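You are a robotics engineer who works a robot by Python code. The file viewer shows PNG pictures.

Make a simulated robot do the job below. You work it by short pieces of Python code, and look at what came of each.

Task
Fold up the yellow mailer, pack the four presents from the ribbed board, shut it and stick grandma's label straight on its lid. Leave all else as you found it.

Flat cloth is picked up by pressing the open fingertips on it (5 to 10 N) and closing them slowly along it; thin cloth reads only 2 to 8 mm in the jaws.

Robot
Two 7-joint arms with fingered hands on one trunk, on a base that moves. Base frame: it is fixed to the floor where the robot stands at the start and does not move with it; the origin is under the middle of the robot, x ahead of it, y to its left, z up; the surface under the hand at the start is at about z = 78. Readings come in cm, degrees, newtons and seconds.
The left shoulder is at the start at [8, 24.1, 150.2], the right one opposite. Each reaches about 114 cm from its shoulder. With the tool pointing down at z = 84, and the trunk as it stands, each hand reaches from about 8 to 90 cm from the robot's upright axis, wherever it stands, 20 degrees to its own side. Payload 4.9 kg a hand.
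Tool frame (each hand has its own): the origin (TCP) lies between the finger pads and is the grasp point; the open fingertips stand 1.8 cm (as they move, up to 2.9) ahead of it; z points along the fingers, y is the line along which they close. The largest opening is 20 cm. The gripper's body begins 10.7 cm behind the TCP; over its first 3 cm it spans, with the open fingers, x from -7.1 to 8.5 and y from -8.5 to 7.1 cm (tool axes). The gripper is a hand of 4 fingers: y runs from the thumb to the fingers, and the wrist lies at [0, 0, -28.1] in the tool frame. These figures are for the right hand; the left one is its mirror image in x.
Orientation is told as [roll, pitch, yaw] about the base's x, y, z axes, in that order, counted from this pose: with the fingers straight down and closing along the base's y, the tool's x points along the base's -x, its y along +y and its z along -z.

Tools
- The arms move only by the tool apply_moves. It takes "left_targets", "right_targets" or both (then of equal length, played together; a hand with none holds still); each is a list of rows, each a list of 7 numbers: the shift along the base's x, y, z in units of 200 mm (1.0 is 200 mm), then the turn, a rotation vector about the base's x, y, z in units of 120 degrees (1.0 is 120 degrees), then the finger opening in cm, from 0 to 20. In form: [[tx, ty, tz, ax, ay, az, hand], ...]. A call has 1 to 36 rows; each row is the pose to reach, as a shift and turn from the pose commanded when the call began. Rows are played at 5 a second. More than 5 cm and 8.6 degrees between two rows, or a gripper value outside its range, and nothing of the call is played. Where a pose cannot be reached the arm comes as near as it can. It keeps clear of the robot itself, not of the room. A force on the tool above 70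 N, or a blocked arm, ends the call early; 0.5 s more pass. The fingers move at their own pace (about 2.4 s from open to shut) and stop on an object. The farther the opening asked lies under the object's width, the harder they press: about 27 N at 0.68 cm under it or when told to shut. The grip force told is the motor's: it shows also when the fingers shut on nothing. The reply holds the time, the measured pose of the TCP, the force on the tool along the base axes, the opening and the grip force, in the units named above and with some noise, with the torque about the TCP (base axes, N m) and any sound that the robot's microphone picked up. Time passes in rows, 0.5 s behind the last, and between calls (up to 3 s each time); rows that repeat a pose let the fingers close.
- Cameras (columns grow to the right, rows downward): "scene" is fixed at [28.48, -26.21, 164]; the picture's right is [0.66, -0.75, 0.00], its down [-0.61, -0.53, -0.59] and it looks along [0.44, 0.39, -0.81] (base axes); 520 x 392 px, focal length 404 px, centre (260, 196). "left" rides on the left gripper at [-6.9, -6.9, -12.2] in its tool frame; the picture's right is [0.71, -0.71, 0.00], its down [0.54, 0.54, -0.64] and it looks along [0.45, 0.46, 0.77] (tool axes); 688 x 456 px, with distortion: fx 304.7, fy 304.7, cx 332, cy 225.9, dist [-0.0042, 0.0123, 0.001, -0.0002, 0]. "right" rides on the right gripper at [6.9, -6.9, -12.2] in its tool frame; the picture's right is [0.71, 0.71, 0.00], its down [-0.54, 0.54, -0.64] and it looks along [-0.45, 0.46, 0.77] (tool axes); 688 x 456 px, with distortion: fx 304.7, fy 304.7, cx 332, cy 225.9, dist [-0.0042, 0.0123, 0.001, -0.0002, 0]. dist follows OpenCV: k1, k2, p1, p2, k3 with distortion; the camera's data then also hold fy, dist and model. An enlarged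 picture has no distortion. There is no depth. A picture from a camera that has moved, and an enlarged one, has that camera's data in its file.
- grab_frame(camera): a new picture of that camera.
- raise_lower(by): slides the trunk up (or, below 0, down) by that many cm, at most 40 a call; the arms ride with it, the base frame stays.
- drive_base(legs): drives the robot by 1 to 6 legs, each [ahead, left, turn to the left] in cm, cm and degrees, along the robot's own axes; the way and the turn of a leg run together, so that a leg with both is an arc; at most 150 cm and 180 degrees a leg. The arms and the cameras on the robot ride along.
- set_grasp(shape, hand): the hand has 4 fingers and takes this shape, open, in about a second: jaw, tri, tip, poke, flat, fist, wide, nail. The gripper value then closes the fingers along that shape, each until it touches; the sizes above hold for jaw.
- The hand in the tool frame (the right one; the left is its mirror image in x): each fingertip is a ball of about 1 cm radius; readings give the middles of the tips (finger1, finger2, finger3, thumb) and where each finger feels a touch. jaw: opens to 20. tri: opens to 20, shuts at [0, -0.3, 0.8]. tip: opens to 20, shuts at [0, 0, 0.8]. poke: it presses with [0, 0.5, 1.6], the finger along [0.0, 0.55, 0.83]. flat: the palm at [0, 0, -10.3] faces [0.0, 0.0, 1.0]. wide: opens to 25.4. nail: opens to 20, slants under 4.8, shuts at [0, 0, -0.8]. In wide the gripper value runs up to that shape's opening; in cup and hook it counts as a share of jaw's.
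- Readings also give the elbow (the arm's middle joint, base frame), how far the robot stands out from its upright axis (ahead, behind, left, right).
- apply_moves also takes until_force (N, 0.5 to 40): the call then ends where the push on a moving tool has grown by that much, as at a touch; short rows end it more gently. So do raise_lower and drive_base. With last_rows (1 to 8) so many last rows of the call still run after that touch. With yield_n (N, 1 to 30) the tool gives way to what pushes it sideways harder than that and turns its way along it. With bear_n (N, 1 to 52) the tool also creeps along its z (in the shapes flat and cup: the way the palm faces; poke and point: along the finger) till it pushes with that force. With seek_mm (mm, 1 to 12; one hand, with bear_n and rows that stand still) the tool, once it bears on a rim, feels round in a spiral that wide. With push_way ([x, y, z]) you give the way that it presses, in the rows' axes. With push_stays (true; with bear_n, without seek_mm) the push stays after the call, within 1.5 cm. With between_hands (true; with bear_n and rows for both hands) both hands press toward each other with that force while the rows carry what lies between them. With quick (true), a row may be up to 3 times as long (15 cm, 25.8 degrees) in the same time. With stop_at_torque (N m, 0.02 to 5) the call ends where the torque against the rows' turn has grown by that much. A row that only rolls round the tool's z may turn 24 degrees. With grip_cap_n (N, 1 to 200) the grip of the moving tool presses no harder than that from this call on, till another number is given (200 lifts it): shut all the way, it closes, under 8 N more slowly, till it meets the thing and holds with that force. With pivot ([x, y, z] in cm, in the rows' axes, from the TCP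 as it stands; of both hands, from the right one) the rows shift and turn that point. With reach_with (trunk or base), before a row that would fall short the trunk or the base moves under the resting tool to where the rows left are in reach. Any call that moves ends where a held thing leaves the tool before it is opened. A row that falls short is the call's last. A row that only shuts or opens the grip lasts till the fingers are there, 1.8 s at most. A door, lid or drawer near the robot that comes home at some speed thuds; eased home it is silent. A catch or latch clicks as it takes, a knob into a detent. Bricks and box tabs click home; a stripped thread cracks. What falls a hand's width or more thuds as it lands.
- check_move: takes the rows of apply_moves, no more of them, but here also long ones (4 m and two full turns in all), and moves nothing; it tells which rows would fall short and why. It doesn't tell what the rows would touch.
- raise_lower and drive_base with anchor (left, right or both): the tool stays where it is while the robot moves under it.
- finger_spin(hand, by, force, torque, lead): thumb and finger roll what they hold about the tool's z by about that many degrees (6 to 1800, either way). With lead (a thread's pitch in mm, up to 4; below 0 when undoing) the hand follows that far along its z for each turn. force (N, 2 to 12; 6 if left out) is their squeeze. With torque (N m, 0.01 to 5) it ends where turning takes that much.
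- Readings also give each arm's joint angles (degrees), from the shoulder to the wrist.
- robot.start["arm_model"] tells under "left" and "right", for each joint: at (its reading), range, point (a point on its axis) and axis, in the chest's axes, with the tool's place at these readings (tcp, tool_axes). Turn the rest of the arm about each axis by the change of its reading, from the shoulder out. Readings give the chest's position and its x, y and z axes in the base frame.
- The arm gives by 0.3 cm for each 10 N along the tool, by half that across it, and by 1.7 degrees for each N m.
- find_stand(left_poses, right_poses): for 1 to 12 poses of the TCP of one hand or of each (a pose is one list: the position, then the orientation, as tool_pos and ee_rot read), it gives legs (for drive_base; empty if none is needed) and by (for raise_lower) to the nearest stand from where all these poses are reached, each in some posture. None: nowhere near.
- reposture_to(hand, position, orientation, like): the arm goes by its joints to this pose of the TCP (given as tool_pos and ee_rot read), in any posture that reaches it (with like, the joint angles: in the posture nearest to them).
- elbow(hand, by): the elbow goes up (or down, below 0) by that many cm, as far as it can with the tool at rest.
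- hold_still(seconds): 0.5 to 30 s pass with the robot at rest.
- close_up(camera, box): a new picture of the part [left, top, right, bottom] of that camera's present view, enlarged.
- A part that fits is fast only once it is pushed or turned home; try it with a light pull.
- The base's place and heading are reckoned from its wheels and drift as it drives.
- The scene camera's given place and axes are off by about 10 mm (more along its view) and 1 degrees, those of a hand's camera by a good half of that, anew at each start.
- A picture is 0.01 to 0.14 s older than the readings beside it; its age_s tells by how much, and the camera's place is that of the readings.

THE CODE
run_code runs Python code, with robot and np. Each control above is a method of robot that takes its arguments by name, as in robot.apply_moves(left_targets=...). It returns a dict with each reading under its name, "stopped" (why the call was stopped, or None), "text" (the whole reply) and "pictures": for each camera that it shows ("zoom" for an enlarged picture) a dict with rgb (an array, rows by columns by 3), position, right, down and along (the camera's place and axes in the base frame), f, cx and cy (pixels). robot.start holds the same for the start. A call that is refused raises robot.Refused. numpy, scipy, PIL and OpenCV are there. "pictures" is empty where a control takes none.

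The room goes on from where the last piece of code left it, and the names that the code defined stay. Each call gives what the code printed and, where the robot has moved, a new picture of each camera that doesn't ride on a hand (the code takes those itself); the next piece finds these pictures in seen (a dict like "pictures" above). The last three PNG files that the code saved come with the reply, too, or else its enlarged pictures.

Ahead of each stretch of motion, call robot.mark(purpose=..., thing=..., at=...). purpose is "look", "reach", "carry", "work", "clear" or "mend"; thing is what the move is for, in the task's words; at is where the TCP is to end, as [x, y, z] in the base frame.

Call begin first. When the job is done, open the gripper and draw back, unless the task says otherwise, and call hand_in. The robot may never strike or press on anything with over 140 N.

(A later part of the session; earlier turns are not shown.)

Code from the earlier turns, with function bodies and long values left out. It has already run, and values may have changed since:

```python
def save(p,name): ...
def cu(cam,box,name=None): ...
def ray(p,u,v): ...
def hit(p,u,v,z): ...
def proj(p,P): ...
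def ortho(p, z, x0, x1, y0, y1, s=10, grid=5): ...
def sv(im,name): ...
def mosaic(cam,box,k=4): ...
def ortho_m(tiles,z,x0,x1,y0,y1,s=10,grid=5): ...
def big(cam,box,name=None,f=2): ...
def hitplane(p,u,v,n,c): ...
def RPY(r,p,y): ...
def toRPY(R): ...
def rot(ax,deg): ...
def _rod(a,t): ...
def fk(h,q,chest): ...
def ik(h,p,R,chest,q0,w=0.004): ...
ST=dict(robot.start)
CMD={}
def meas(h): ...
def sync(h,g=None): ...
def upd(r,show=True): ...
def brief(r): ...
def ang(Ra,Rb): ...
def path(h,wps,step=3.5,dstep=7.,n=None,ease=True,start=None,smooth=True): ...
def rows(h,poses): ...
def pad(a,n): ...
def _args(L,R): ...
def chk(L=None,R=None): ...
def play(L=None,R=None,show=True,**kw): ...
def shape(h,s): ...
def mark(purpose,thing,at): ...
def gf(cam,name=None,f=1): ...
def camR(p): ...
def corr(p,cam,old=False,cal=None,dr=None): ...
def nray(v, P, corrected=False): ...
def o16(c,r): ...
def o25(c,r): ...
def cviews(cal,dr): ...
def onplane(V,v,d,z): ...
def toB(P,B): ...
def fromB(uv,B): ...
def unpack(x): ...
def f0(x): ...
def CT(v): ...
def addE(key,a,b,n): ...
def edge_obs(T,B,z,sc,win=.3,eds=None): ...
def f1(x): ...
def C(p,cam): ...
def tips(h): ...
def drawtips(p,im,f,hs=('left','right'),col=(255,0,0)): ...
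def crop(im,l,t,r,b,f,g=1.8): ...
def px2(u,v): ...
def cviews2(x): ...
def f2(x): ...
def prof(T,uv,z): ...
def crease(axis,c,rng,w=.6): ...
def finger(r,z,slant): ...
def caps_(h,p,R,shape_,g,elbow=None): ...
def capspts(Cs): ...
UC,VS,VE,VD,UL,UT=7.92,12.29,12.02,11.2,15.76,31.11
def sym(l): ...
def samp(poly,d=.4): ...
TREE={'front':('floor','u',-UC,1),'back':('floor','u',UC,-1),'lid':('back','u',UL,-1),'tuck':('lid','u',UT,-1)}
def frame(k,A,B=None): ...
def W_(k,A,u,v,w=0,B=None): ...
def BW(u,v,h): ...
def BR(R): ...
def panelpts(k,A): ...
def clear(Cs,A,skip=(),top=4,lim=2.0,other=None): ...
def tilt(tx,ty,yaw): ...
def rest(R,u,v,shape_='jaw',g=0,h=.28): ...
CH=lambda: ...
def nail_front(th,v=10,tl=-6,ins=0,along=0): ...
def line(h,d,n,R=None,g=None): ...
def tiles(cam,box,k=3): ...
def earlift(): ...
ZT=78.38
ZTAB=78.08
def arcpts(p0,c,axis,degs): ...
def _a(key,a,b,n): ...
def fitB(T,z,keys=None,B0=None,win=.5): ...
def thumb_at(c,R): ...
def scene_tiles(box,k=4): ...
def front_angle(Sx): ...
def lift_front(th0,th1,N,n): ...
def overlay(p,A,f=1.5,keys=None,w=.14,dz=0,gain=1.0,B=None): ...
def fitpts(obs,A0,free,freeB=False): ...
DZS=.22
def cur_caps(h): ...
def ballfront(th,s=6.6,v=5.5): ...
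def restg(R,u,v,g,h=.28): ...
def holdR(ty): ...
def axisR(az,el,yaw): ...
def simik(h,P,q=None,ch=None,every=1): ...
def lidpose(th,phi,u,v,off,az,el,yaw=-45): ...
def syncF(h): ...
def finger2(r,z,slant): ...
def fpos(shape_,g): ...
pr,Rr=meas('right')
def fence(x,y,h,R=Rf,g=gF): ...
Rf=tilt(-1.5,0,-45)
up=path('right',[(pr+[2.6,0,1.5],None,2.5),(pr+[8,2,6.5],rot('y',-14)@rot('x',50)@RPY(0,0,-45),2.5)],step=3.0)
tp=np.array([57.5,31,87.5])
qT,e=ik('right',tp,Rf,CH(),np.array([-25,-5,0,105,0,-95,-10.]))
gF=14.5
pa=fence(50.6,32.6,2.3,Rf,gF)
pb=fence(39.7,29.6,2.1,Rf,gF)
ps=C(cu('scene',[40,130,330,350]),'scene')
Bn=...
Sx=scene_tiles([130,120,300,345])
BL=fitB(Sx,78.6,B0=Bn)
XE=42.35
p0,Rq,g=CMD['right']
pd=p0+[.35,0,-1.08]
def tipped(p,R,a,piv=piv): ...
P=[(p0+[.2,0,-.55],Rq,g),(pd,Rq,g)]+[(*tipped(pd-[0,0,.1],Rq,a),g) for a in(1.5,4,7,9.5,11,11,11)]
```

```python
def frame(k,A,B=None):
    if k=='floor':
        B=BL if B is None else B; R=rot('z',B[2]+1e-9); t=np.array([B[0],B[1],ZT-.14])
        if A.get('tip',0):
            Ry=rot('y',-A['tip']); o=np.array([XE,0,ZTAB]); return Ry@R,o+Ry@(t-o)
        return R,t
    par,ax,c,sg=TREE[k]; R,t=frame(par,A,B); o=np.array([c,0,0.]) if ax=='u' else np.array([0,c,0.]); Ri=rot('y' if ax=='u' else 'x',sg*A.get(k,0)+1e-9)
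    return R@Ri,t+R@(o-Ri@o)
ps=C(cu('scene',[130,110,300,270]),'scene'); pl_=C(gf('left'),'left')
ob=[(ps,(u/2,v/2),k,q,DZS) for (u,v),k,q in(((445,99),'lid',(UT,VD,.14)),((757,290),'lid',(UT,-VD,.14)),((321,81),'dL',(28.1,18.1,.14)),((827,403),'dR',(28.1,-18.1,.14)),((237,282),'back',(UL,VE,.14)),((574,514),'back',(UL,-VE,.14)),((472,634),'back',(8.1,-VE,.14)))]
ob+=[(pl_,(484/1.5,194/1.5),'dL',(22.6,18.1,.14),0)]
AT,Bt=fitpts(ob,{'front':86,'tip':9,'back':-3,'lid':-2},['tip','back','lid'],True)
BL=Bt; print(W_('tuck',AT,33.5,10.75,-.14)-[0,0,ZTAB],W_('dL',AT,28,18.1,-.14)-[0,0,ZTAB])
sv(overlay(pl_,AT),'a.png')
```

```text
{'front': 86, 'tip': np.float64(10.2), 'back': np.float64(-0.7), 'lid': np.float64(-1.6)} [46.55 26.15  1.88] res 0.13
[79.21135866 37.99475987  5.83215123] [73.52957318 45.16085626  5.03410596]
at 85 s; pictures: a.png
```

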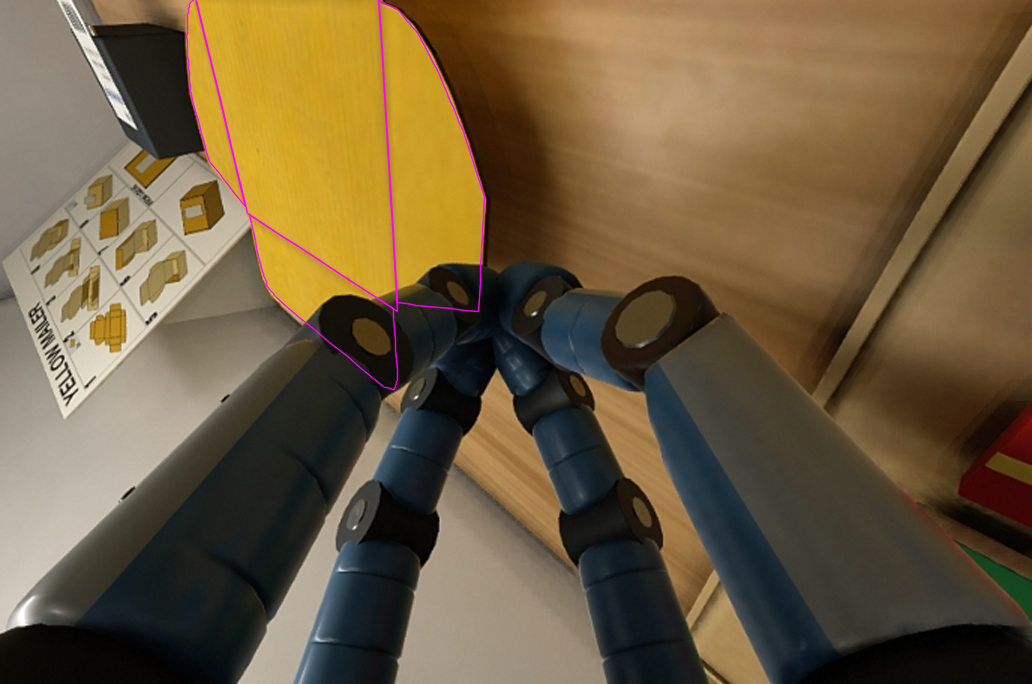

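```python
def fork(A,u,v,w,az,el,roll,g=3.0):
    R=BR(axisR(az,el,-135))@rot('z',roll+1e-9); c=W_('lid',A,u,v,w); return c-R@np.array([0,0,.83]),R,g
ins=[fork(AT,21.8,20.6,.9,98,32,9.5),fork(AT,21.6,18.3,.1,97,28,9.5),fork(AT,21.5,14.5,-.1,94,22,9),fork(AT,21.5,10.4,-.1,90,19,8.5)]
Pin=path('left',ins,step=2.2,dstep=5)
o=simik('left',Pin,every=2)
for (p,R,g),oo in zip(Pin,o): print(clear(caps_('left',p,R,'jaw',g,oo[2]),AT,top=3,lim=1.2), (p+R@[0,0,-28]).round())
def lidA(th): return {'front':86,'back':th,'lid':min(9,th*.4)}
def forkS(th,w=.8): return fork(lidA(th),21.5,10.4,w,90,19,th+5)
Ps=[forkS(t) for t in range(20,131,10)]
o2=simik('left',Ps,q=o[-1][0],every=2)
ph=np.array([45.6,29.5,80.2]); Rh=tilt(3,0,-45); oc=caps_('right',ph,Rh,'jaw',gF)
for t,(p,R,g),oo in zip(range(20,131,10),Ps,o2): print(t,clear(caps_('left',p,R,'jaw',g,oo[2]),lidA(t),top=3,lim=1.2,other=oc if t<=80 else None),clear(oc,lidA(t),skip=('floor','table','front'),top=1) if t<=90 else '')
chk(Pin+path('left',Ps,start=Pin[-1],ease=False,dstep=8))
```

```text
0 [69.  49.9 86.2] [  13   14    7   78   45 -104  -58] 0.0 [ 29.  57. 108.]
   2 [67.4 49.1 84.6] [  14   10    8   77   51 -100  -62] 0.0 [ 26.  56. 107.]
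   4 [67.  46.6 83. ] [ 13   9   9  72  58 -97 -68] 0.0 [ 26.  56. 107.]
   6 [67.1 42.7 82.6] [ 11  11   8  65  63 -96 -71] 0.0 [ 27.  56. 107.]
   8 [67.2 39.4 82.6] [  9  13   7  61  66 -96 -73] 0.0 [ 29.  56. 108.]
   9 [67.3 38.  82.6] [  8  14   7  59  67 -95 -74] 0.0 [ 29.  55. 108.]
[] [ 68.  71. 105.]
[] [ 66.  71. 103.]
[] [ 65.  71. 101.]
[] [63. 72. 99.]
[(0.6, 'd1', 'dL'), (1.0, 'd0', 'dL'), (1.1, 'd2', 'dL')] [63. 71. 97.]
[(0.4, 'd0', 'dL'), (0.4, 'd1', 'dL'), (0.4, 'd2', 'dL')] [64. 70. 95.]
[(0.3, 'd0', 'dL'), (0.3, 'p3', 'table'), (0.4, 'd1', 'dL')] [64. 68. 93.]
[(0.1, 'p3', 'table'), (0.4, 'd0', 'dL'), (0.4, 'd1', 'dL')] [65. 67. 93.]
[(-0.0, 'p3', 'table'), (0.4, 'd0', 'dL'), (0.4, 'd0', 'lid')] [66. 66. 92.]
[(-0.2, 'p3', 'table'), (0.4, 'd0', 'lid'), (0.4, 'd1', 'lid')] [66. 64. 92.]
   0 [66.2 38.  84.6] [  8  11   6  66  67 -97 -86] 0.0 [ 27.  55. 107.]
   2 [63.3 37.9 88.4] [   8    5    6   78   69  -99 -100] 0.0 [ 23.  55. 106.]
   4 [59.3 37.8 90.9] [   8    0    6   88   70 -101 -116] 0.0 [ 19.  54. 106.]
   6 [54.8 37.6 92. ] [   8   -6    7   96   71 -102 -134] 0.0 [ 14.  53. 105.]
   8 [50.1 37.5 91.4] [   8  -12    8  100   72 -103 -156] 0.0 [ 10.  53. 106.]
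   10 [46.  37.3 89.3] [ -51  -28   42  103   90  -76 -172] 1.3 [  5.  69. 109.]
   11 [44.2 37.3 87.7] [ -65  -37   42  108   90  -62 -172] 5.2 [  7.  76. 113.]
20 [(-0.4, 'd3', 'dL'), (-0.4, 'd3', 'lid'), (-0.3, 'm3', 'dL')] [(1.2, 'p0', 'efL')]
30 [(-0.5, 'd3', 'lid'), (-0.4, 'd3', 'dL'), (-0.3, 'm3', 'dL')] [(1.2, 'p0', 'efL')]
40 [(-0.4, 'd3', 'dL'), (-0.4, 'd3', 'lid'), (-0.2, 'm3', 'dL')] [(1.2, 'p0', 'efL')]
50 [(-0.4, 'd3', 'dL'), (-0.4, 'd3', 'lid'), (-0.1, 'd2', 'lid')] [(1.2, 'p0', 'efL')]
60 [(-0.4, 'd3', 'dL'), (-0.4, 'd3', 'lid'), (-0.1, 'd2', 'lid')] [(1.2, 'p0', 'efL')]
70 [(-0.4, 'd3', 'lid'), (-0.3, 'd3', 'dL'), (-0.1, 'd2', 'lid')] [(1.2, 'p0', 'efL')]
80 [(-0.3, 'd3', 'dL'), (-0.3, 'd3', 'lid'), (-0.1, 'd2', 'lid')] [(1.2, 'p0', 'efL')]
90 [(-0.3, 'd3', 'dL'), (-0.3, 'd3', 'lid'), (-0.1, 'd2', 'lid')] [(-2.2, 'wrist', 'tuck')]
100 [(-0.3, 'd3', 'lid'), (-0.2, 'd3', 'dL'), (-0.1, 'd2', 'lid')] 
110 [(-0.3, 'd3', 'lid'), (-0.2, 'd2', 'lid'), (-0.2, 'd3', 'dL')] 
120 [(-0.3, 'd3', 'lid'), (-0.2, 'd2', 'lid'), (-0.1, 'd3', 'dL')] 
130 [(-0.5, 'fore', 'lwall'), (-0.3, 'd3', 'lid'), (-0.2, 'd2', 'lid')] 
check: left hand would fall short: row 25, 26 (row 25: joint 7 at its end (1 is at the shoulder); short by 1.5 cm and 7.0 degrees; another posture of the arm reaches the last pose; with reach_with the robot looks for a place from which the rows are in reach)
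left fingertips at the last pose, as now bent (base frame): [[44.0, 36.6, 86.6], [43.1, 36.2, 87.3], [44.2, 36.1, 88.1], [45.1, 36.4, 87.3]]
at 85 s; pictures: scene
```

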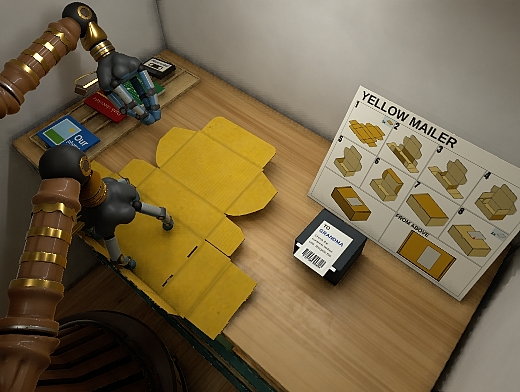

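```python
def fork(A,u,v,w,az,el,roll,g=3.0):
    R=BR(axisR(az,el,-45))@rot('z',roll+1e-9); c=W_('lid',A,u,v,w); return c-R@np.array([0,0,.83]),R,g
ins=[fork(AT,21.8,20.8,1.0,98,33,9.5),fork(AT,21.6,18.3,.15,97,29,9.5),fork(AT,21.5,14.5,.2,94,23,9),fork(AT,21.5,10.4,.45,90,20,8.5)]
Pin=path('left',ins[:1],dstep=8,ease=False); Pin+=path('left',ins[1:],start=Pin[-1],step=1.9,dstep=5,ease=False)
o=simik('left',Pin,every=3)
for (p,R,g),oo in zip(Pin,o): print(clear(caps_('left',p,R,'jaw',g,oo[2]),AT,top=3,lim=1.0))
Ps=[forkS(t) for t in range(20,131,10)]
r=chk(Pin+path('left',Ps,start=Pin[-1],ease=False,dstep=8.4))
if 'every row' in r['text']:
    mark('reach','lid of the yellow mailer',Pin[-1][0]); play(Pin); print(tips('left').round(2))
    gf('left','a.png',1.5); big('scene',[110,90,280,250],'b.png')
```

```text
0 [69.7 49.8 86.7] [  12   16    7   76   43 -105  -49] 0.0 [ 31.  57. 108.]
   3 [68.9 49.4 85.8] [  11   15   10   75   46 -105  -27] 0.0 [ 30.  57. 108.]
   6 [68.1 48.9 85. ] [  10   13   13   74   49 -103   -6] 0.0 [ 28.  56. 108.]
   9 [67.3 48.5 84.1] [   8   10   16   76   52 -100   16] 0.0 [ 26.  56. 107.]
   12 [67.  45.  82.9] [  6  10  16  71  58 -97  21] 0.0 [ 26.  55. 107.]
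   15 [67.2 39.8 83. ] [  3  12  15  63  63 -97  18] 0.0 [ 28.  55. 107.]
   16 [67.2 38.  83.1] [  2  13  14  61  64 -97  17] 0.0 [ 29.  55. 108.]
[]
[]
[]
[]
[]
[]
[]
[]
[]
[]
[]
[(0.6, 'd0', 'dL')]
[(0.2, 'd1', 'dL'), (0.5, 'd0', 'dL'), (0.5, 'd3', 'dL')]
[(0.1, 'd1', 'dL'), (0.2, 'd2', 'dL'), (0.5, 'm1', 'dL')]
[(0.0, 'm1', 'dL'), (0.1, 'd1', 'dL'), (0.2, 'd2', 'dL')]
[(0.0, 'm1', 'dL'), (0.1, 'd1', 'dL'), (0.1, 'm2', 'dL')]
[(-0.1, 'p1', 'dL'), (0.0, 'd1', 'dL'), (0.0, 'd1', 'lid')]
check: every row is in reach
left fingertips at the last pose, as now bent (base frame): [[43.4, 36.3, 87.4], [44.2, 35.9, 88.4], [44.9, 36.3, 87.3], [44.1, 36.6, 86.4]]
t 89.4 stopped: None | right_touch: [[8.56, -0.46, 1.81], -, -, -] / left joints allow a turn about the tool's z of: [190.0, -150.0]
   L [67.28, 37.92, 82.99] [-58.5, -48.7, -22.7] F [-0.8, 0.6, -0.1] op 3.02 gf 0.0 q [1, 13, 14, 63, 64, -96, 18] el [28, 54, 108]
   R [45.33, 29.47, 80.85] [8.6, -7.7, -45.4] F [-2.0, 1.1, 4.5] op 14.55 gf 0.1 q [-33, -14, -9, 114, -10, -90, -4] el [9, 2, 106]
[[68.84 36.52 84.59]
 [69.35 37.77 81.31]
 [65.85 37.78 80.81]
 [65.31 36.6  84.07]]
at 89 s; pictures: scene, a.png, b.png
```

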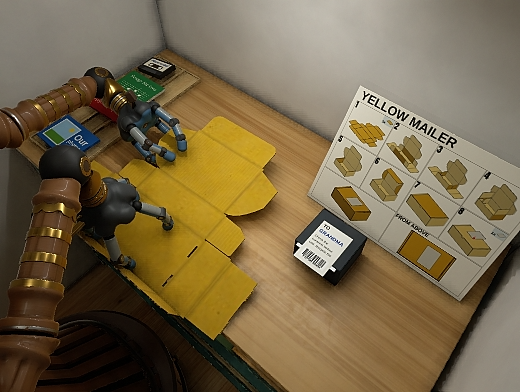

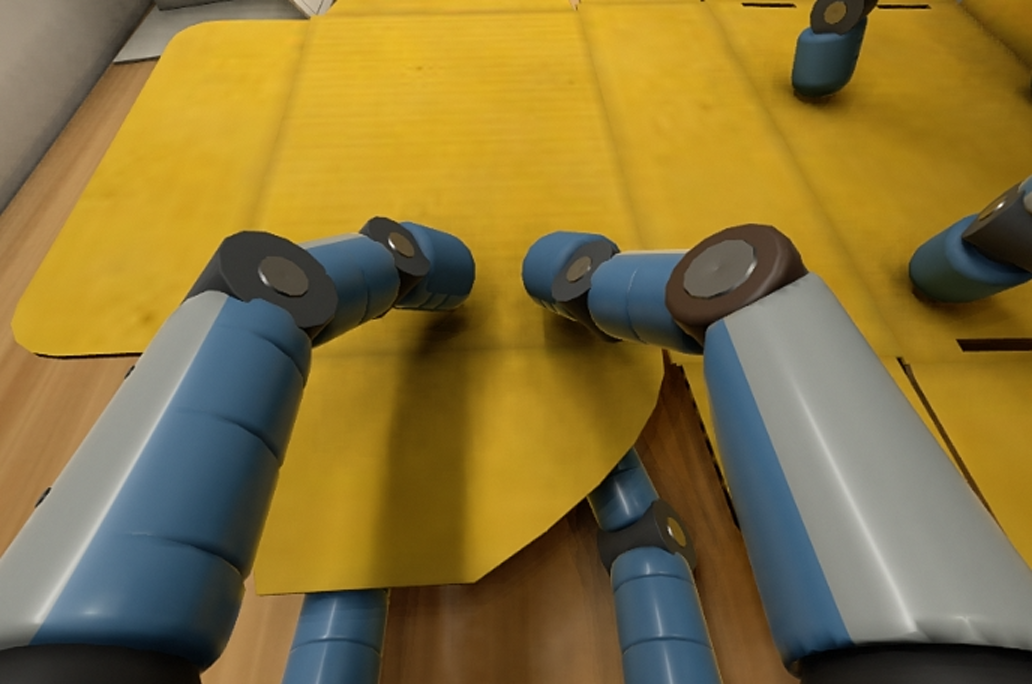

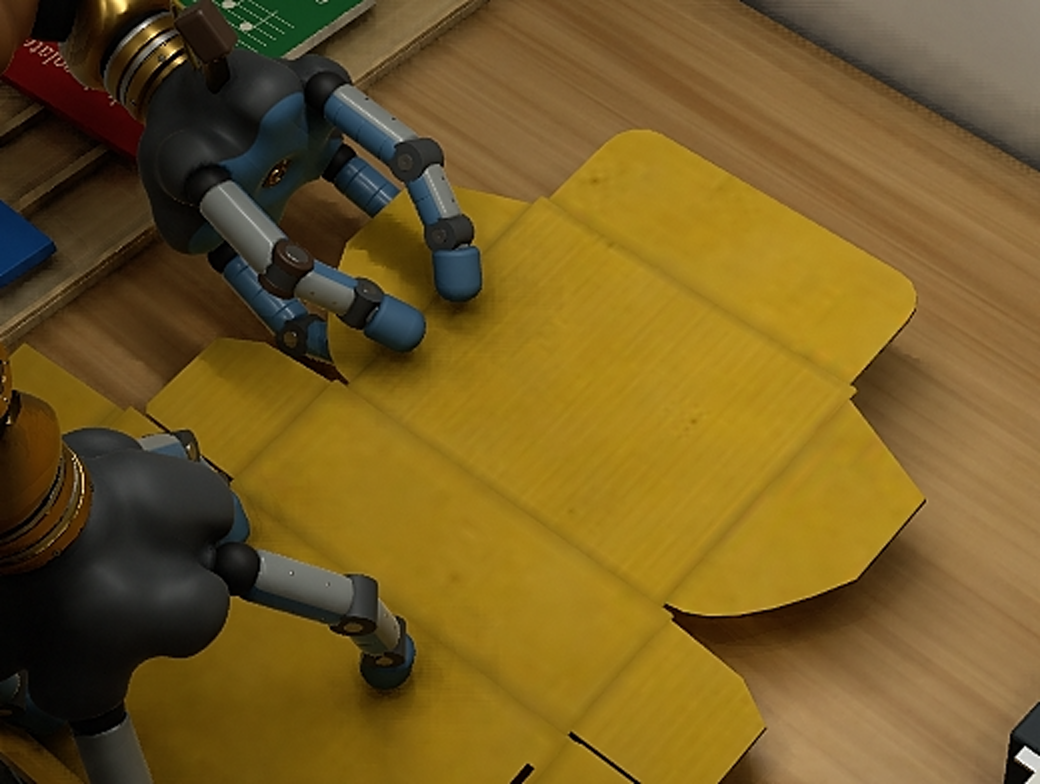

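```python
Rh=tilt(3,0,-45); f=fpos('jaw',gF)[0][3]; T_=np.array([[8.2,0,.83],[0,8.2,.83],[-8.2,0,.83],[0,-8.2,.83]])@Rh.T; i=np.argsort(-T_[:,0])[:2]
ph=np.array([51.6,29.5,79.3-.25])-T_[i].mean(0); print(ph)
R=path('right',[(ph,Rh,gF)],n=6); L=path('left',[forkS(20)],n=6)
mark('work','back wall of the yellow mailer',forkS(72)[0])
play(L,R); syncF('right')
play(None,[tuple(CMD['right'])]*3,bear_n=22,push_way=[0,0,-1],push_stays=True); syncF('right')
L=[forkS(t) for t in(24,30,37,44,51,58,64,69,72,72,72)]
r=play(L); print(ST['left_moment'])
ps=C(cu('scene',[90,90,290,290]),'scene'); sv(overlay(ps,lidA(72),2,dz=DZS),'b.png'); sv(overlay(C(gf('right'),'right'),lidA(72)),'a.png')
```

```text
[45.85310957 29.5        80.18232081]
t 91.1 stopped: None | left_touch: [-, [-0.52, 1.93, 0.62], [2.09, -0.68, 0.5], -] / right_touch: [-, [-0.51, 8.54, 1.82], [-8.47, 0.5, 1.92], -] / left joints allow a turn about the tool's z of: [170.0, -170.0] / right joints allow a turn about the tool's z of: [180.0, -160.0]
   L [66.08, 37.96, 84.5] [-45.0, -62.6, -39.5] F [-0.1, -0.1, -2.5] op 3.02 gf 0.0 q [2, 11, 13, 67, 66, -97, 4] el [27, 54, 107]
   R [46.03, 29.45, 80.5] [-1.7, 1.7, -45.0] F [-1.9, 1.2, 7.6] op 14.44 gf 0.1 q [-30, -7, -6, 107, 0, -102, -8] el [14, 5, 105]
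t 92.2 stopped: None | left_mean force: [0.49, -1.03, -3.0] / left_touch: [-, -, [1.97, -0.56, 0.5], -] / right_mean force: [-2.68, -0.15, 16.61] / right_still pressing with: 22 / right_touch: [-, [-0.51, 8.52, 1.89], [-8.54, 0.59, 1.93], -] / right joints allow a turn about the tool's z of: [180.0, -160.0]
   L [66.03, 37.97, 84.47] [-45.1, -62.8, -39.5] F [0.4, -0.3, -2.9] op 3.01 gf 0.1 q [2, 11, 13, 66, 66, -97, 4] el [27, 54, 107]
   R [46.03, 29.39, 80.37] [-0.7, 0.9, -45.0] F [-3.1, 0.9, 18.8] op 14.4 gf 0.0 q [-30, -8, -6, 108, 0, -101, -8] el [13, 4, 105]
t 94.8 stopped: None | left_mean force: [1.77, -1.18, -0.64] / left_touch: [-, -, [1.76, -0.58, 0.75], -] / right_mean force: [-7.24, -0.11, 21.49] / right_still pressing with: 22 / right_touch: [-, [-0.4, 8.49, 1.89], [-8.48, 0.39, 1.93], -] / left joints allow a turn about the tool's z of: [130.0, -200.0]
   L [56.64, 37.61, 91.93] [56.9, -53.5, -150.4] F [1.9, -1.2, -1.7] op 3.02 gf 0.1 q [1, -4, 12, 94, 71, -101, -36] el [16, 54, 105]
   R [45.95, 29.37, 80.28] [-0.7, 0.6, -45.0] F [-7.5, -0.5, 22.3] op 14.47 gf 0.0 q [-30, -8, -6, 108, 0, -101, -8] el [13, 4, 105]
[-0.01, -0.02, 0.02]
at 95 s; pictures: scene, b.png, a.png
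```

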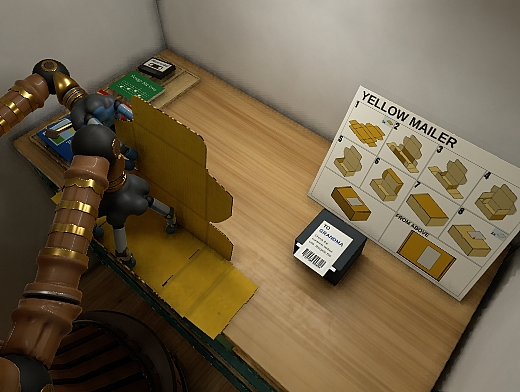

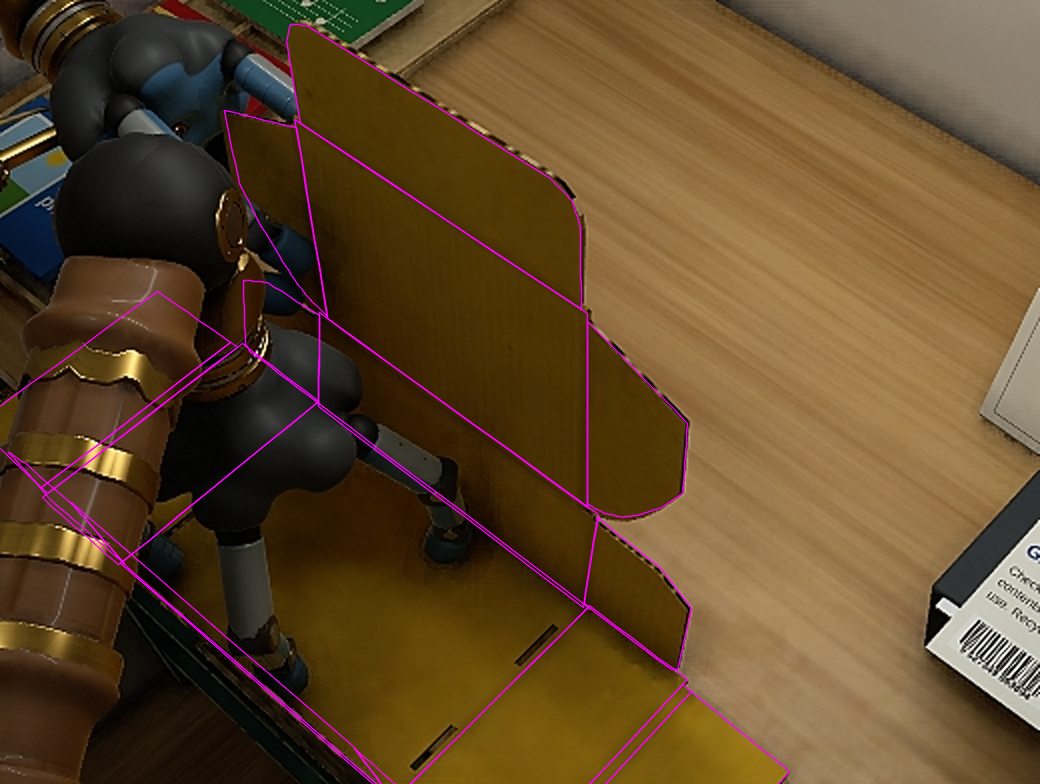

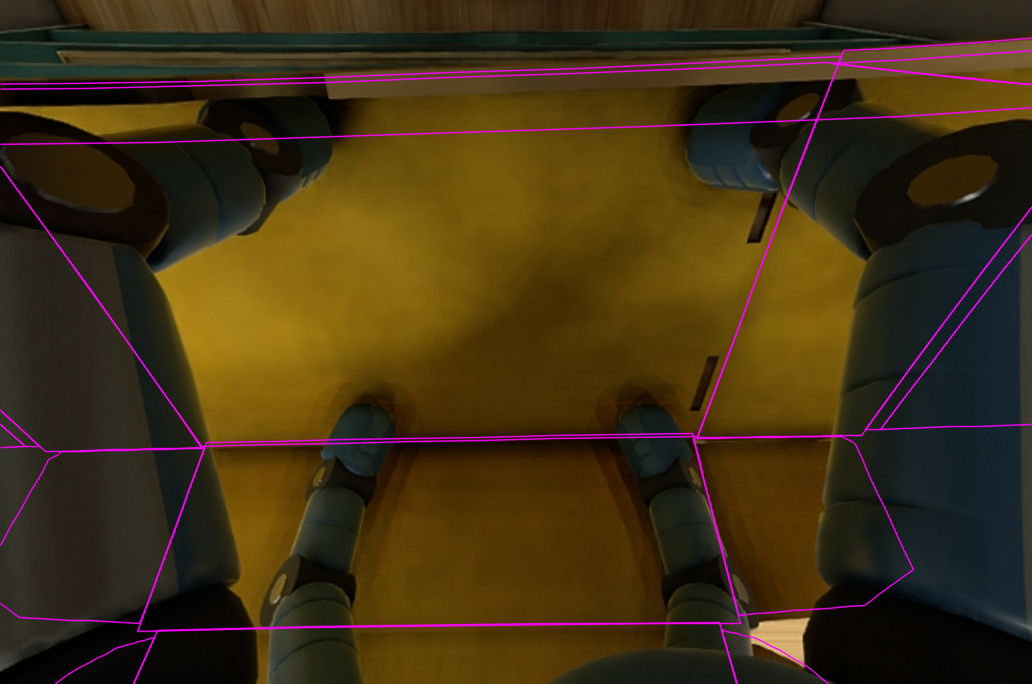

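```python
pr_=C(gf('right'),'right')
fitpts([(pr_,(600/1.5,92/1.5),'front',(-15.7,5.6,.14),0),(pr_,(326/1.5,98/1.5),'front',(-15.7,1.15,.14),0)],{'front':82},['front'])
ps=C(cu('scene',[130,260,230,345]),'scene'); sv(overlay(ps,{'front':82,'back':72},2,dz=DZS,gain=1.5),'b.png')
```

```text
{'front': np.float64(82.7)} [] res 1.06
at 95 s; pictures: b.png
```

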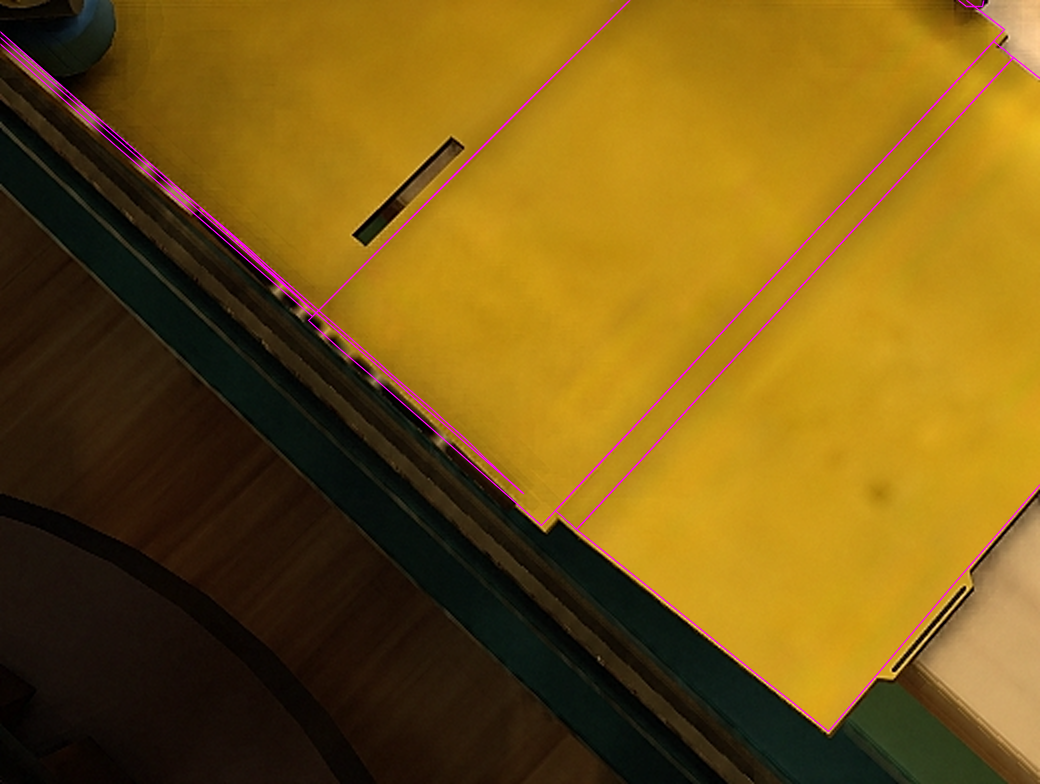

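```python
res=[]
for g in(0,2.5):
 for ty in(35,45,53):
  for u in(-2.5,-1.5):
   for v in(-15,-17,-19):
     R=BR(rot('x',ty)@RPY(0,0,-45)); p=restg(R,u,v,g); Cs=caps_('right',p,R,'jaw',g); m=[]
     for A in({'front':84,'back':132,'lid':9},{'front':84,'back':120,'lid':9}):
      m+=[x for x in clear(Cs,A,skip=('floor','table','soR','stR','siR'),top=1)]
     res.append((min(m)[0] if m else 2,g,ty,u,v,min(m) if m else ''))
for v in(-15,-17,-19): print(sorted([x for x in res if x[4]==v],reverse=True)[:3])
```

```text
[(0.4, 0, 53, -1.5, -15, (0.4, 'm1', 'dR')), (0.1, 0, 53, -2.5, -15, (0.1, 'm1', 'dR')), (-0.4, 0, 45, -1.5, -15, (-0.4, 'p1', 'dR'))]
[(1.6, 0, 53, -2.5, -17, (1.6, 'm1', 'dR')), (1.2, 0, 53, -1.5, -17, (1.2, 'm1', 'ebR')), (0.9, 0, 45, -1.5, -17, (0.9, 'p0', 'dR'))]
[(2.0, 0, 53, -1.5, -19, (2.0, 'm1', 'ebR')), (2, 0, 53, -2.5, -19, ''), (2.0, 0, 45, -2.5, -19, (2.0, 'm0', 'efR'))]
at 95 s; pictures: none, as the robot has not moved
```

```python
L=[fork({'back':t,'lid':l},21.5,10.4,w,90,19,t+l*.6) for t,l,w in((68,8,.8),(61,7,.8),(54,5,.7),(47,3,.6),(42,2,.4),(40,2,.3))]
mark('work','back wall of the yellow mailer',L[-1][0])
play(L)
ps=C(cu('scene',[90,90,290,290]),'scene'); sv(overlay(ps,{'front':82,'back':41,'lid':2},2,dz=DZS),'b.png')
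Rh=BR(rot('x',49)@RPY(0,0,-45)); ph=restg(Rh,-1.4,-16.5,0)
pr=meas('right')[0]
R=path('right',[(pr+[.3,-1.5,2.0],None,12),(ph+[0,5,2.2],BR(rot('x',36)@RPY(0,0,-45)),1.5),(ph+[0,0,.7],Rh,0)],n=13)
for p,R_,g in R[::2]: print(clear(caps_('right',p,R_,'jaw',g),{'front':82,'back':41},skip=('table',),top=2,lim=1))
chk(None,R)
mark('reach','yellow mailer',ph)
play(None,R); 
play(None,[tuple(CMD['right'])]*5,bear_n=26,push_way=[0,0,-1],push_stays=True); syncF('right'); print(tips('right').round(2))
ps=C(cu('scene',[90,90,290,290]),'scene'); sv(overlay(ps,{'front':82,'back':41,'lid':2},2,dz=DZS),'a.png')
```

```text
t 96.5 stopped: None | right_still pressing with: 22 / right_touch: [-, [-0.45, 8.5, 1.9], [-8.57, 0.43, 1.92], -] / left joints allow a turn about the tool's z of: [160.0, -180.0]
   L [64.02, 37.95, 87.6] [-10.6, -70.8, -76.7] F [0.2, 0.4, -0.7] op 3.01 gf 0.0 q [2, 7, 12, 76, 68, -99, -8] el [24, 54, 106]
   R [45.94, 29.37, 80.28] [-0.6, 0.6, -45.0] F [-6.3, -0.5, 21.3] op 14.54 gf 0.1 q [-30, -8, -6, 108, 0, -101, -8] el [13, 4, 105]
[(0.6, 'd2', 'floor'), (0.7, 'd1', 'floor')]
[]
[]
[]
[]
[]
[(0.6, 'd2', 'soR'), (0.6, 'd3', 'soR')]
check: every row is in reach
right fingertips at the last pose, as now bent (base frame): [[39.6, 13.4, 84.6], [51.1, 14.1, 84.4], [51.4, 6.4, 75.6], [39.8, 5.8, 75.9]]
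t 99.6 stopped: None | right joints allow a turn about the tool's z of: [240.0, -110.0]
   L [64.12, 37.82, 87.39] [-10.9, -70.8, -76.5] F [0.5, 0.3, -0.3] op 3.01 gf 0.0 q [2, 7, 12, 76, 68, -99, -8] el [24, 55, 106]
   R [45.72, 9.34, 80.56] [38.3, 33.5, -30.7] F [-0.3, -1.2, 2.8] op 0.01 gf 12.5 q [-8, -14, 28, 98, 52, -105, -62] el [9, 2, 106]
t 100.7 stopped: None | left_mean force: [0.25, 0.18, -0.27] / right_mean force: [-3.01, -1.39, 18.54] / right_still pressing with: 26 / right joints allow a turn about the tool's z of: [240.0, -110.0]
   L [64.08, 37.86, 87.38] [-10.8, -70.8, -76.5] F [-0.6, 0.2, 0.3] op 3.01 gf 0.0 q [2, 7, 12, 75, 68, -99, -8] el [24, 54, 106]
   R [45.72, 9.3, 80.4] [38.5, 33.5, -30.4] F [-5.0, -1.7, 25.8] op 0.01 gf 26.5 q [-8, -13, 28, 97, 52, -105, -63] el [9, 2, 106]
[[45.17 10.57 80.4 ]
 [46.45 10.71 80.4 ]
 [46.55  9.81 79.52]
 [45.25  9.55 79.5 ]]
at 101 s; pictures: scene, b.png, a.png
```

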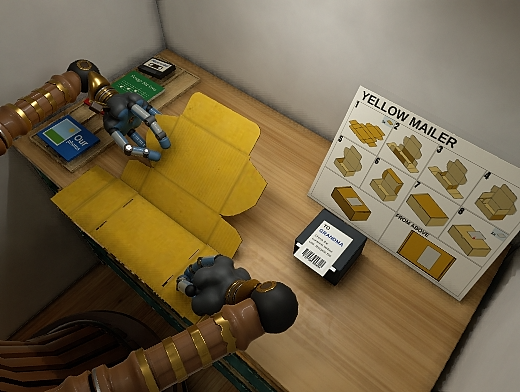

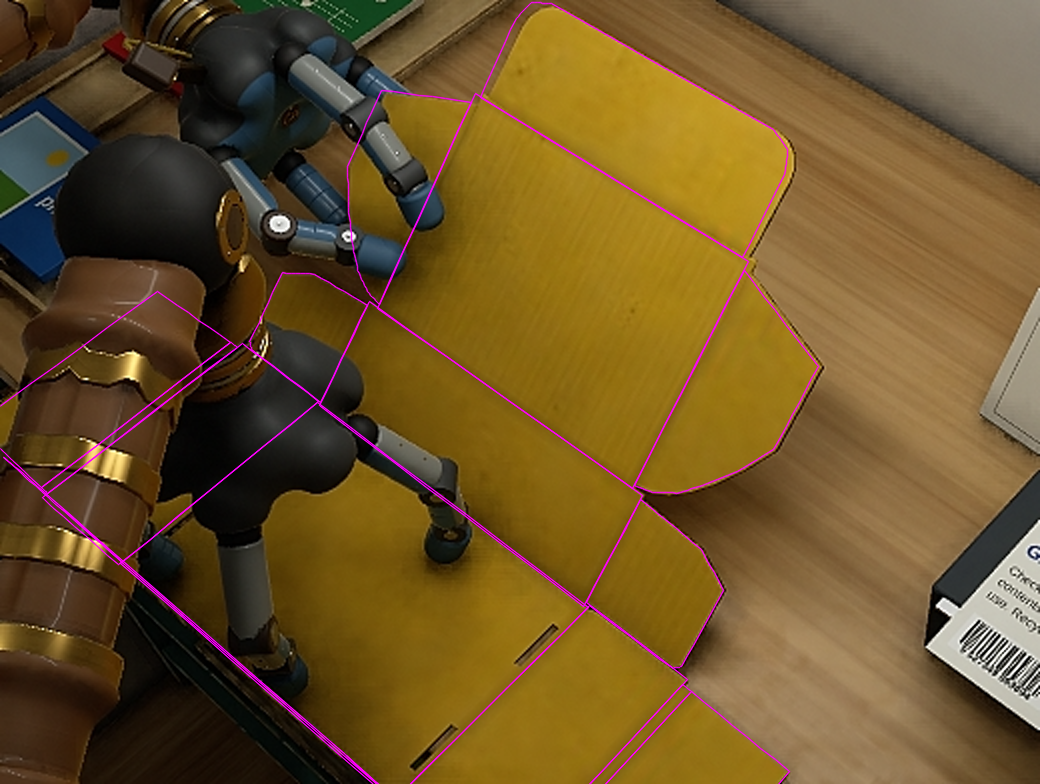

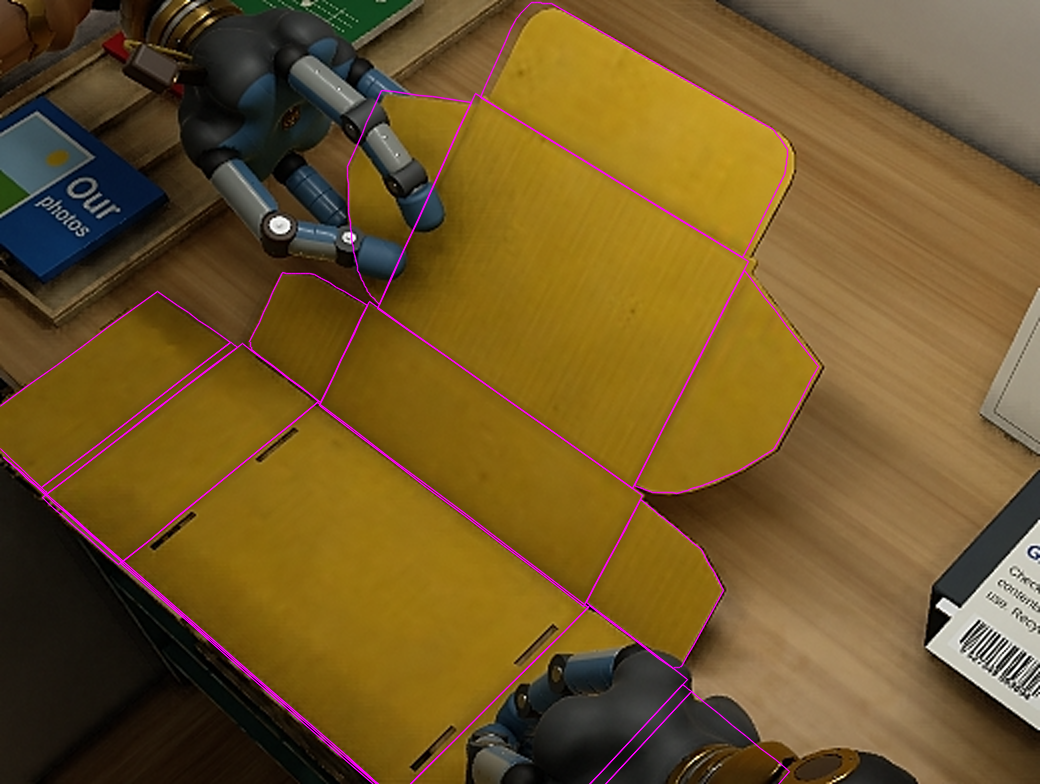

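```python
L=[forkS(t) for t in(44,51,59,67,75,83,91,99,107,114,121,126,130,131,131,131)]
L[0]=fork({'back':45,'lid':3},21.5,10.4,.6,90,19,47)
L[1]=fork({'back':52,'lid':5},21.5,10.4,.7,90,19,55); L[2]=fork({'back':59,'lid':7},21.5,10.4,.8,90,19,63)
chk(L)
mark('work','back wall of the yellow mailer',L[-1][0])
r=play(L)
ps=C(cu('scene',[60,130,300,345]),'scene'); sv(overlay(ps,{'front':82,'back':131,'lid':9},2,dz=DZS),'a.png'); sv(overlay(C(gf('right'),'right'),{'front':82,'back':131,'lid':9},gain=1.5),'b.png')
```

```text
check: every row is in reach
left fingertips at the last pose, as now bent (base frame): [[41.5, 36.3, 87.2], [44.0, 35.6, 89.5], [46.5, 36.5, 87.2], [44.0, 37.2, 84.8]]
Traceback (most recent call last):
  File "code69", line 7, in <module>
    r=play(L)
  File "code11", line 55, in play
    r=robot.apply_moves(**_args(L,R),**kw); upd(r,show)
Refused: row 4 steps farther than a row can; nothing moved
at 101 s; pictures: scene
```

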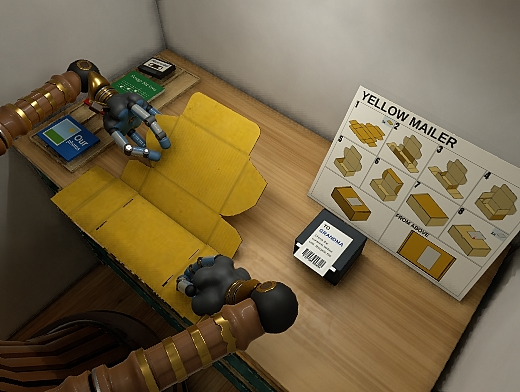

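```python
L=[fork({'back':t,'lid':l},21.5,10.4,w,90,19,t+l*.55) for t,l,w in [(44,3,.6),(50,5,.7),(57,7,.8),(64,8.5,.8)]+[(t,9,.8) for t in(72,80,88,96,104,112,119,125,129,131,131,131)]]
r=play(L)
ps=C(cu('scene',[60,130,300,345]),'scene'); sv(overlay(ps,{'front':82,'back':131,'lid':9},2,dz=DZS),'a.png'); sv(overlay(C(gf('right'),'right'),{'front':82,'back':131,'lid':9},gain=1.5),'b.png')
```

```text
t 104.2 stopped: None | left_mean force: [1.31, 1.15, 1.14] / left_touch: [-, [-0.66, 1.89, 0.96], [1.91, -0.56, 0.98], -] / right_mean force: [-4.0, -0.64, 26.8] / right_still pressing with: 26 / left joints allow a turn about the tool's z of: [70.0, -280.0]
   L [43.94, 37.38, 87.67] [71.2, 0.8, -178.5] F [0.8, 1.0, 1.1] op 3.01 gf 0.1 q [0, -19, 13, 100, 74, -99, -102] el [4, 54, 106]
   R [45.73, 9.3, 80.38] [38.6, 33.5, -30.3] F [-4.3, -1.5, 26.0] op 0.01 gf 27.3 q [-8, -13, 28, 97, 52, -105, -63] el [9, 2, 106]
at 104 s; pictures: scene, a.png, b.png
```

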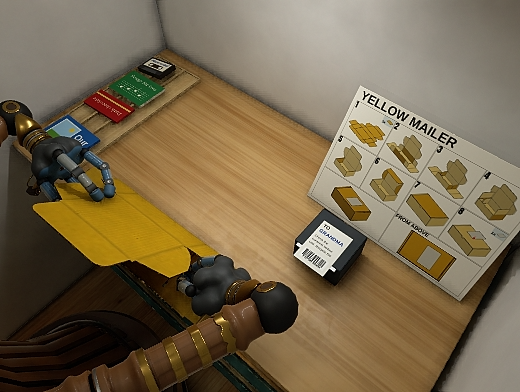

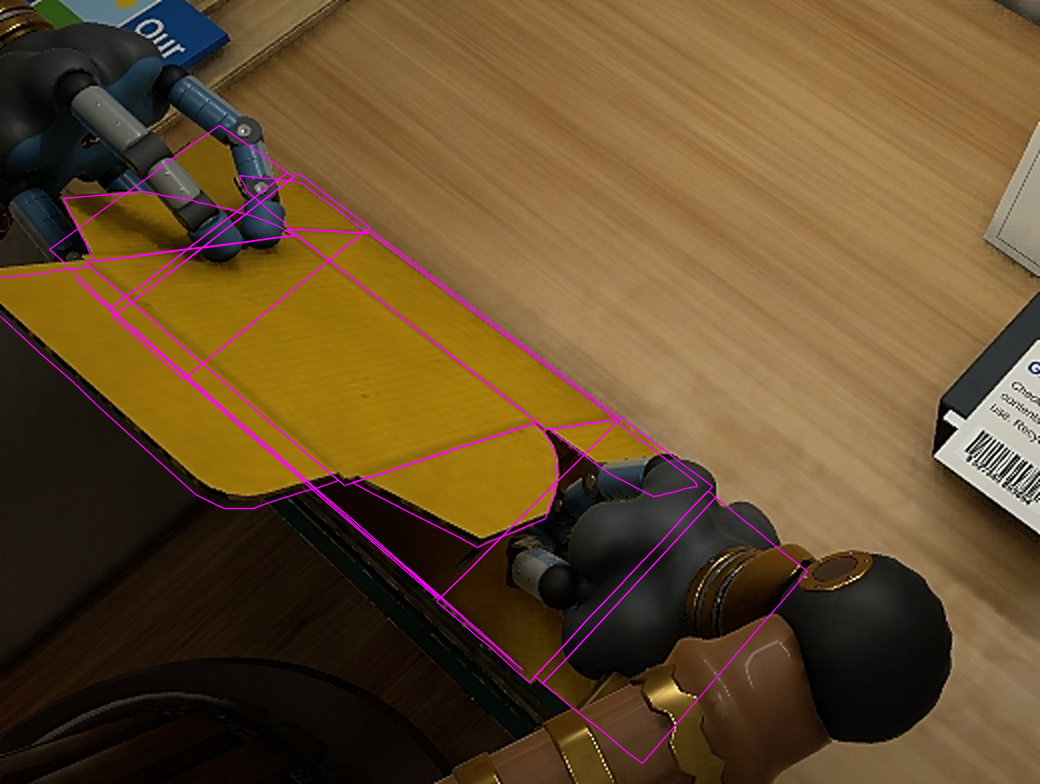

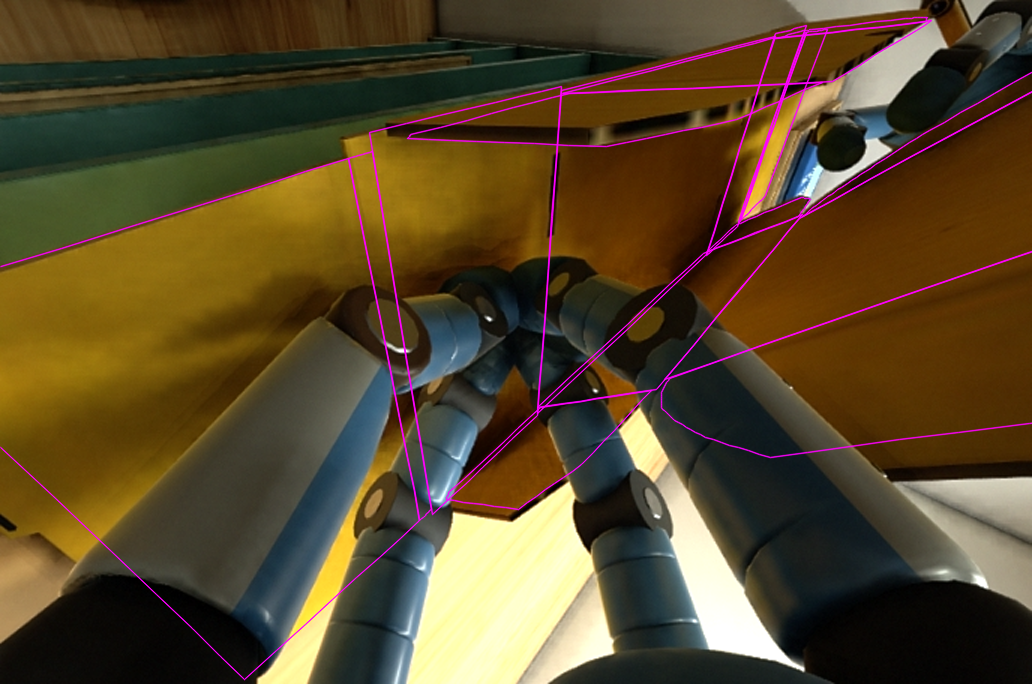

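```python
L=[fork({'back':t,'lid':l},21.5,10.4,w,90,19,t+l*.5) for t,l,w in [(128,7,.8),(121,6,.8),(114,5,.8),(107,3,.7),(100,2,.6),(94,1,.4),(90,0,.1),(89,0,0),(89,0,0)]]
mark('work','back wall of the yellow mailer',L[-1][0])
r=play(L)
ps=C(cu('scene',[60,110,300,345]),'scene'); sv(overlay(ps,{'front':82,'back':90,'lid':0},2,dz=DZS),'a.png'); sv(overlay(C(gf('right'),'right'),{'front':82,'back':90,'lid':0},gain=1.5),'b.png')
```

```text
t 106.3 stopped: None | right_still pressing with: 26 / left joints allow a turn about the tool's z of: [120.0, -220.0]
   L [54.36, 37.51, 92.15] [63.8, -43.0, -159.5] F [0.0, -0.1, 0.2] op 3.03 gf 0.0 q [2, -7, 12, 97, 72, -102, -48] el [13, 54, 105]
   R [45.73, 9.3, 80.38] [38.6, 33.7, -30.3] F [-5.5, -0.4, 26.4] op 0.01 gf 26.7 q [-8, -13, 28, 97, 52, -105, -63] el [9, 2, 106]
at 106 s; pictures: scene, a.png, b.png
```

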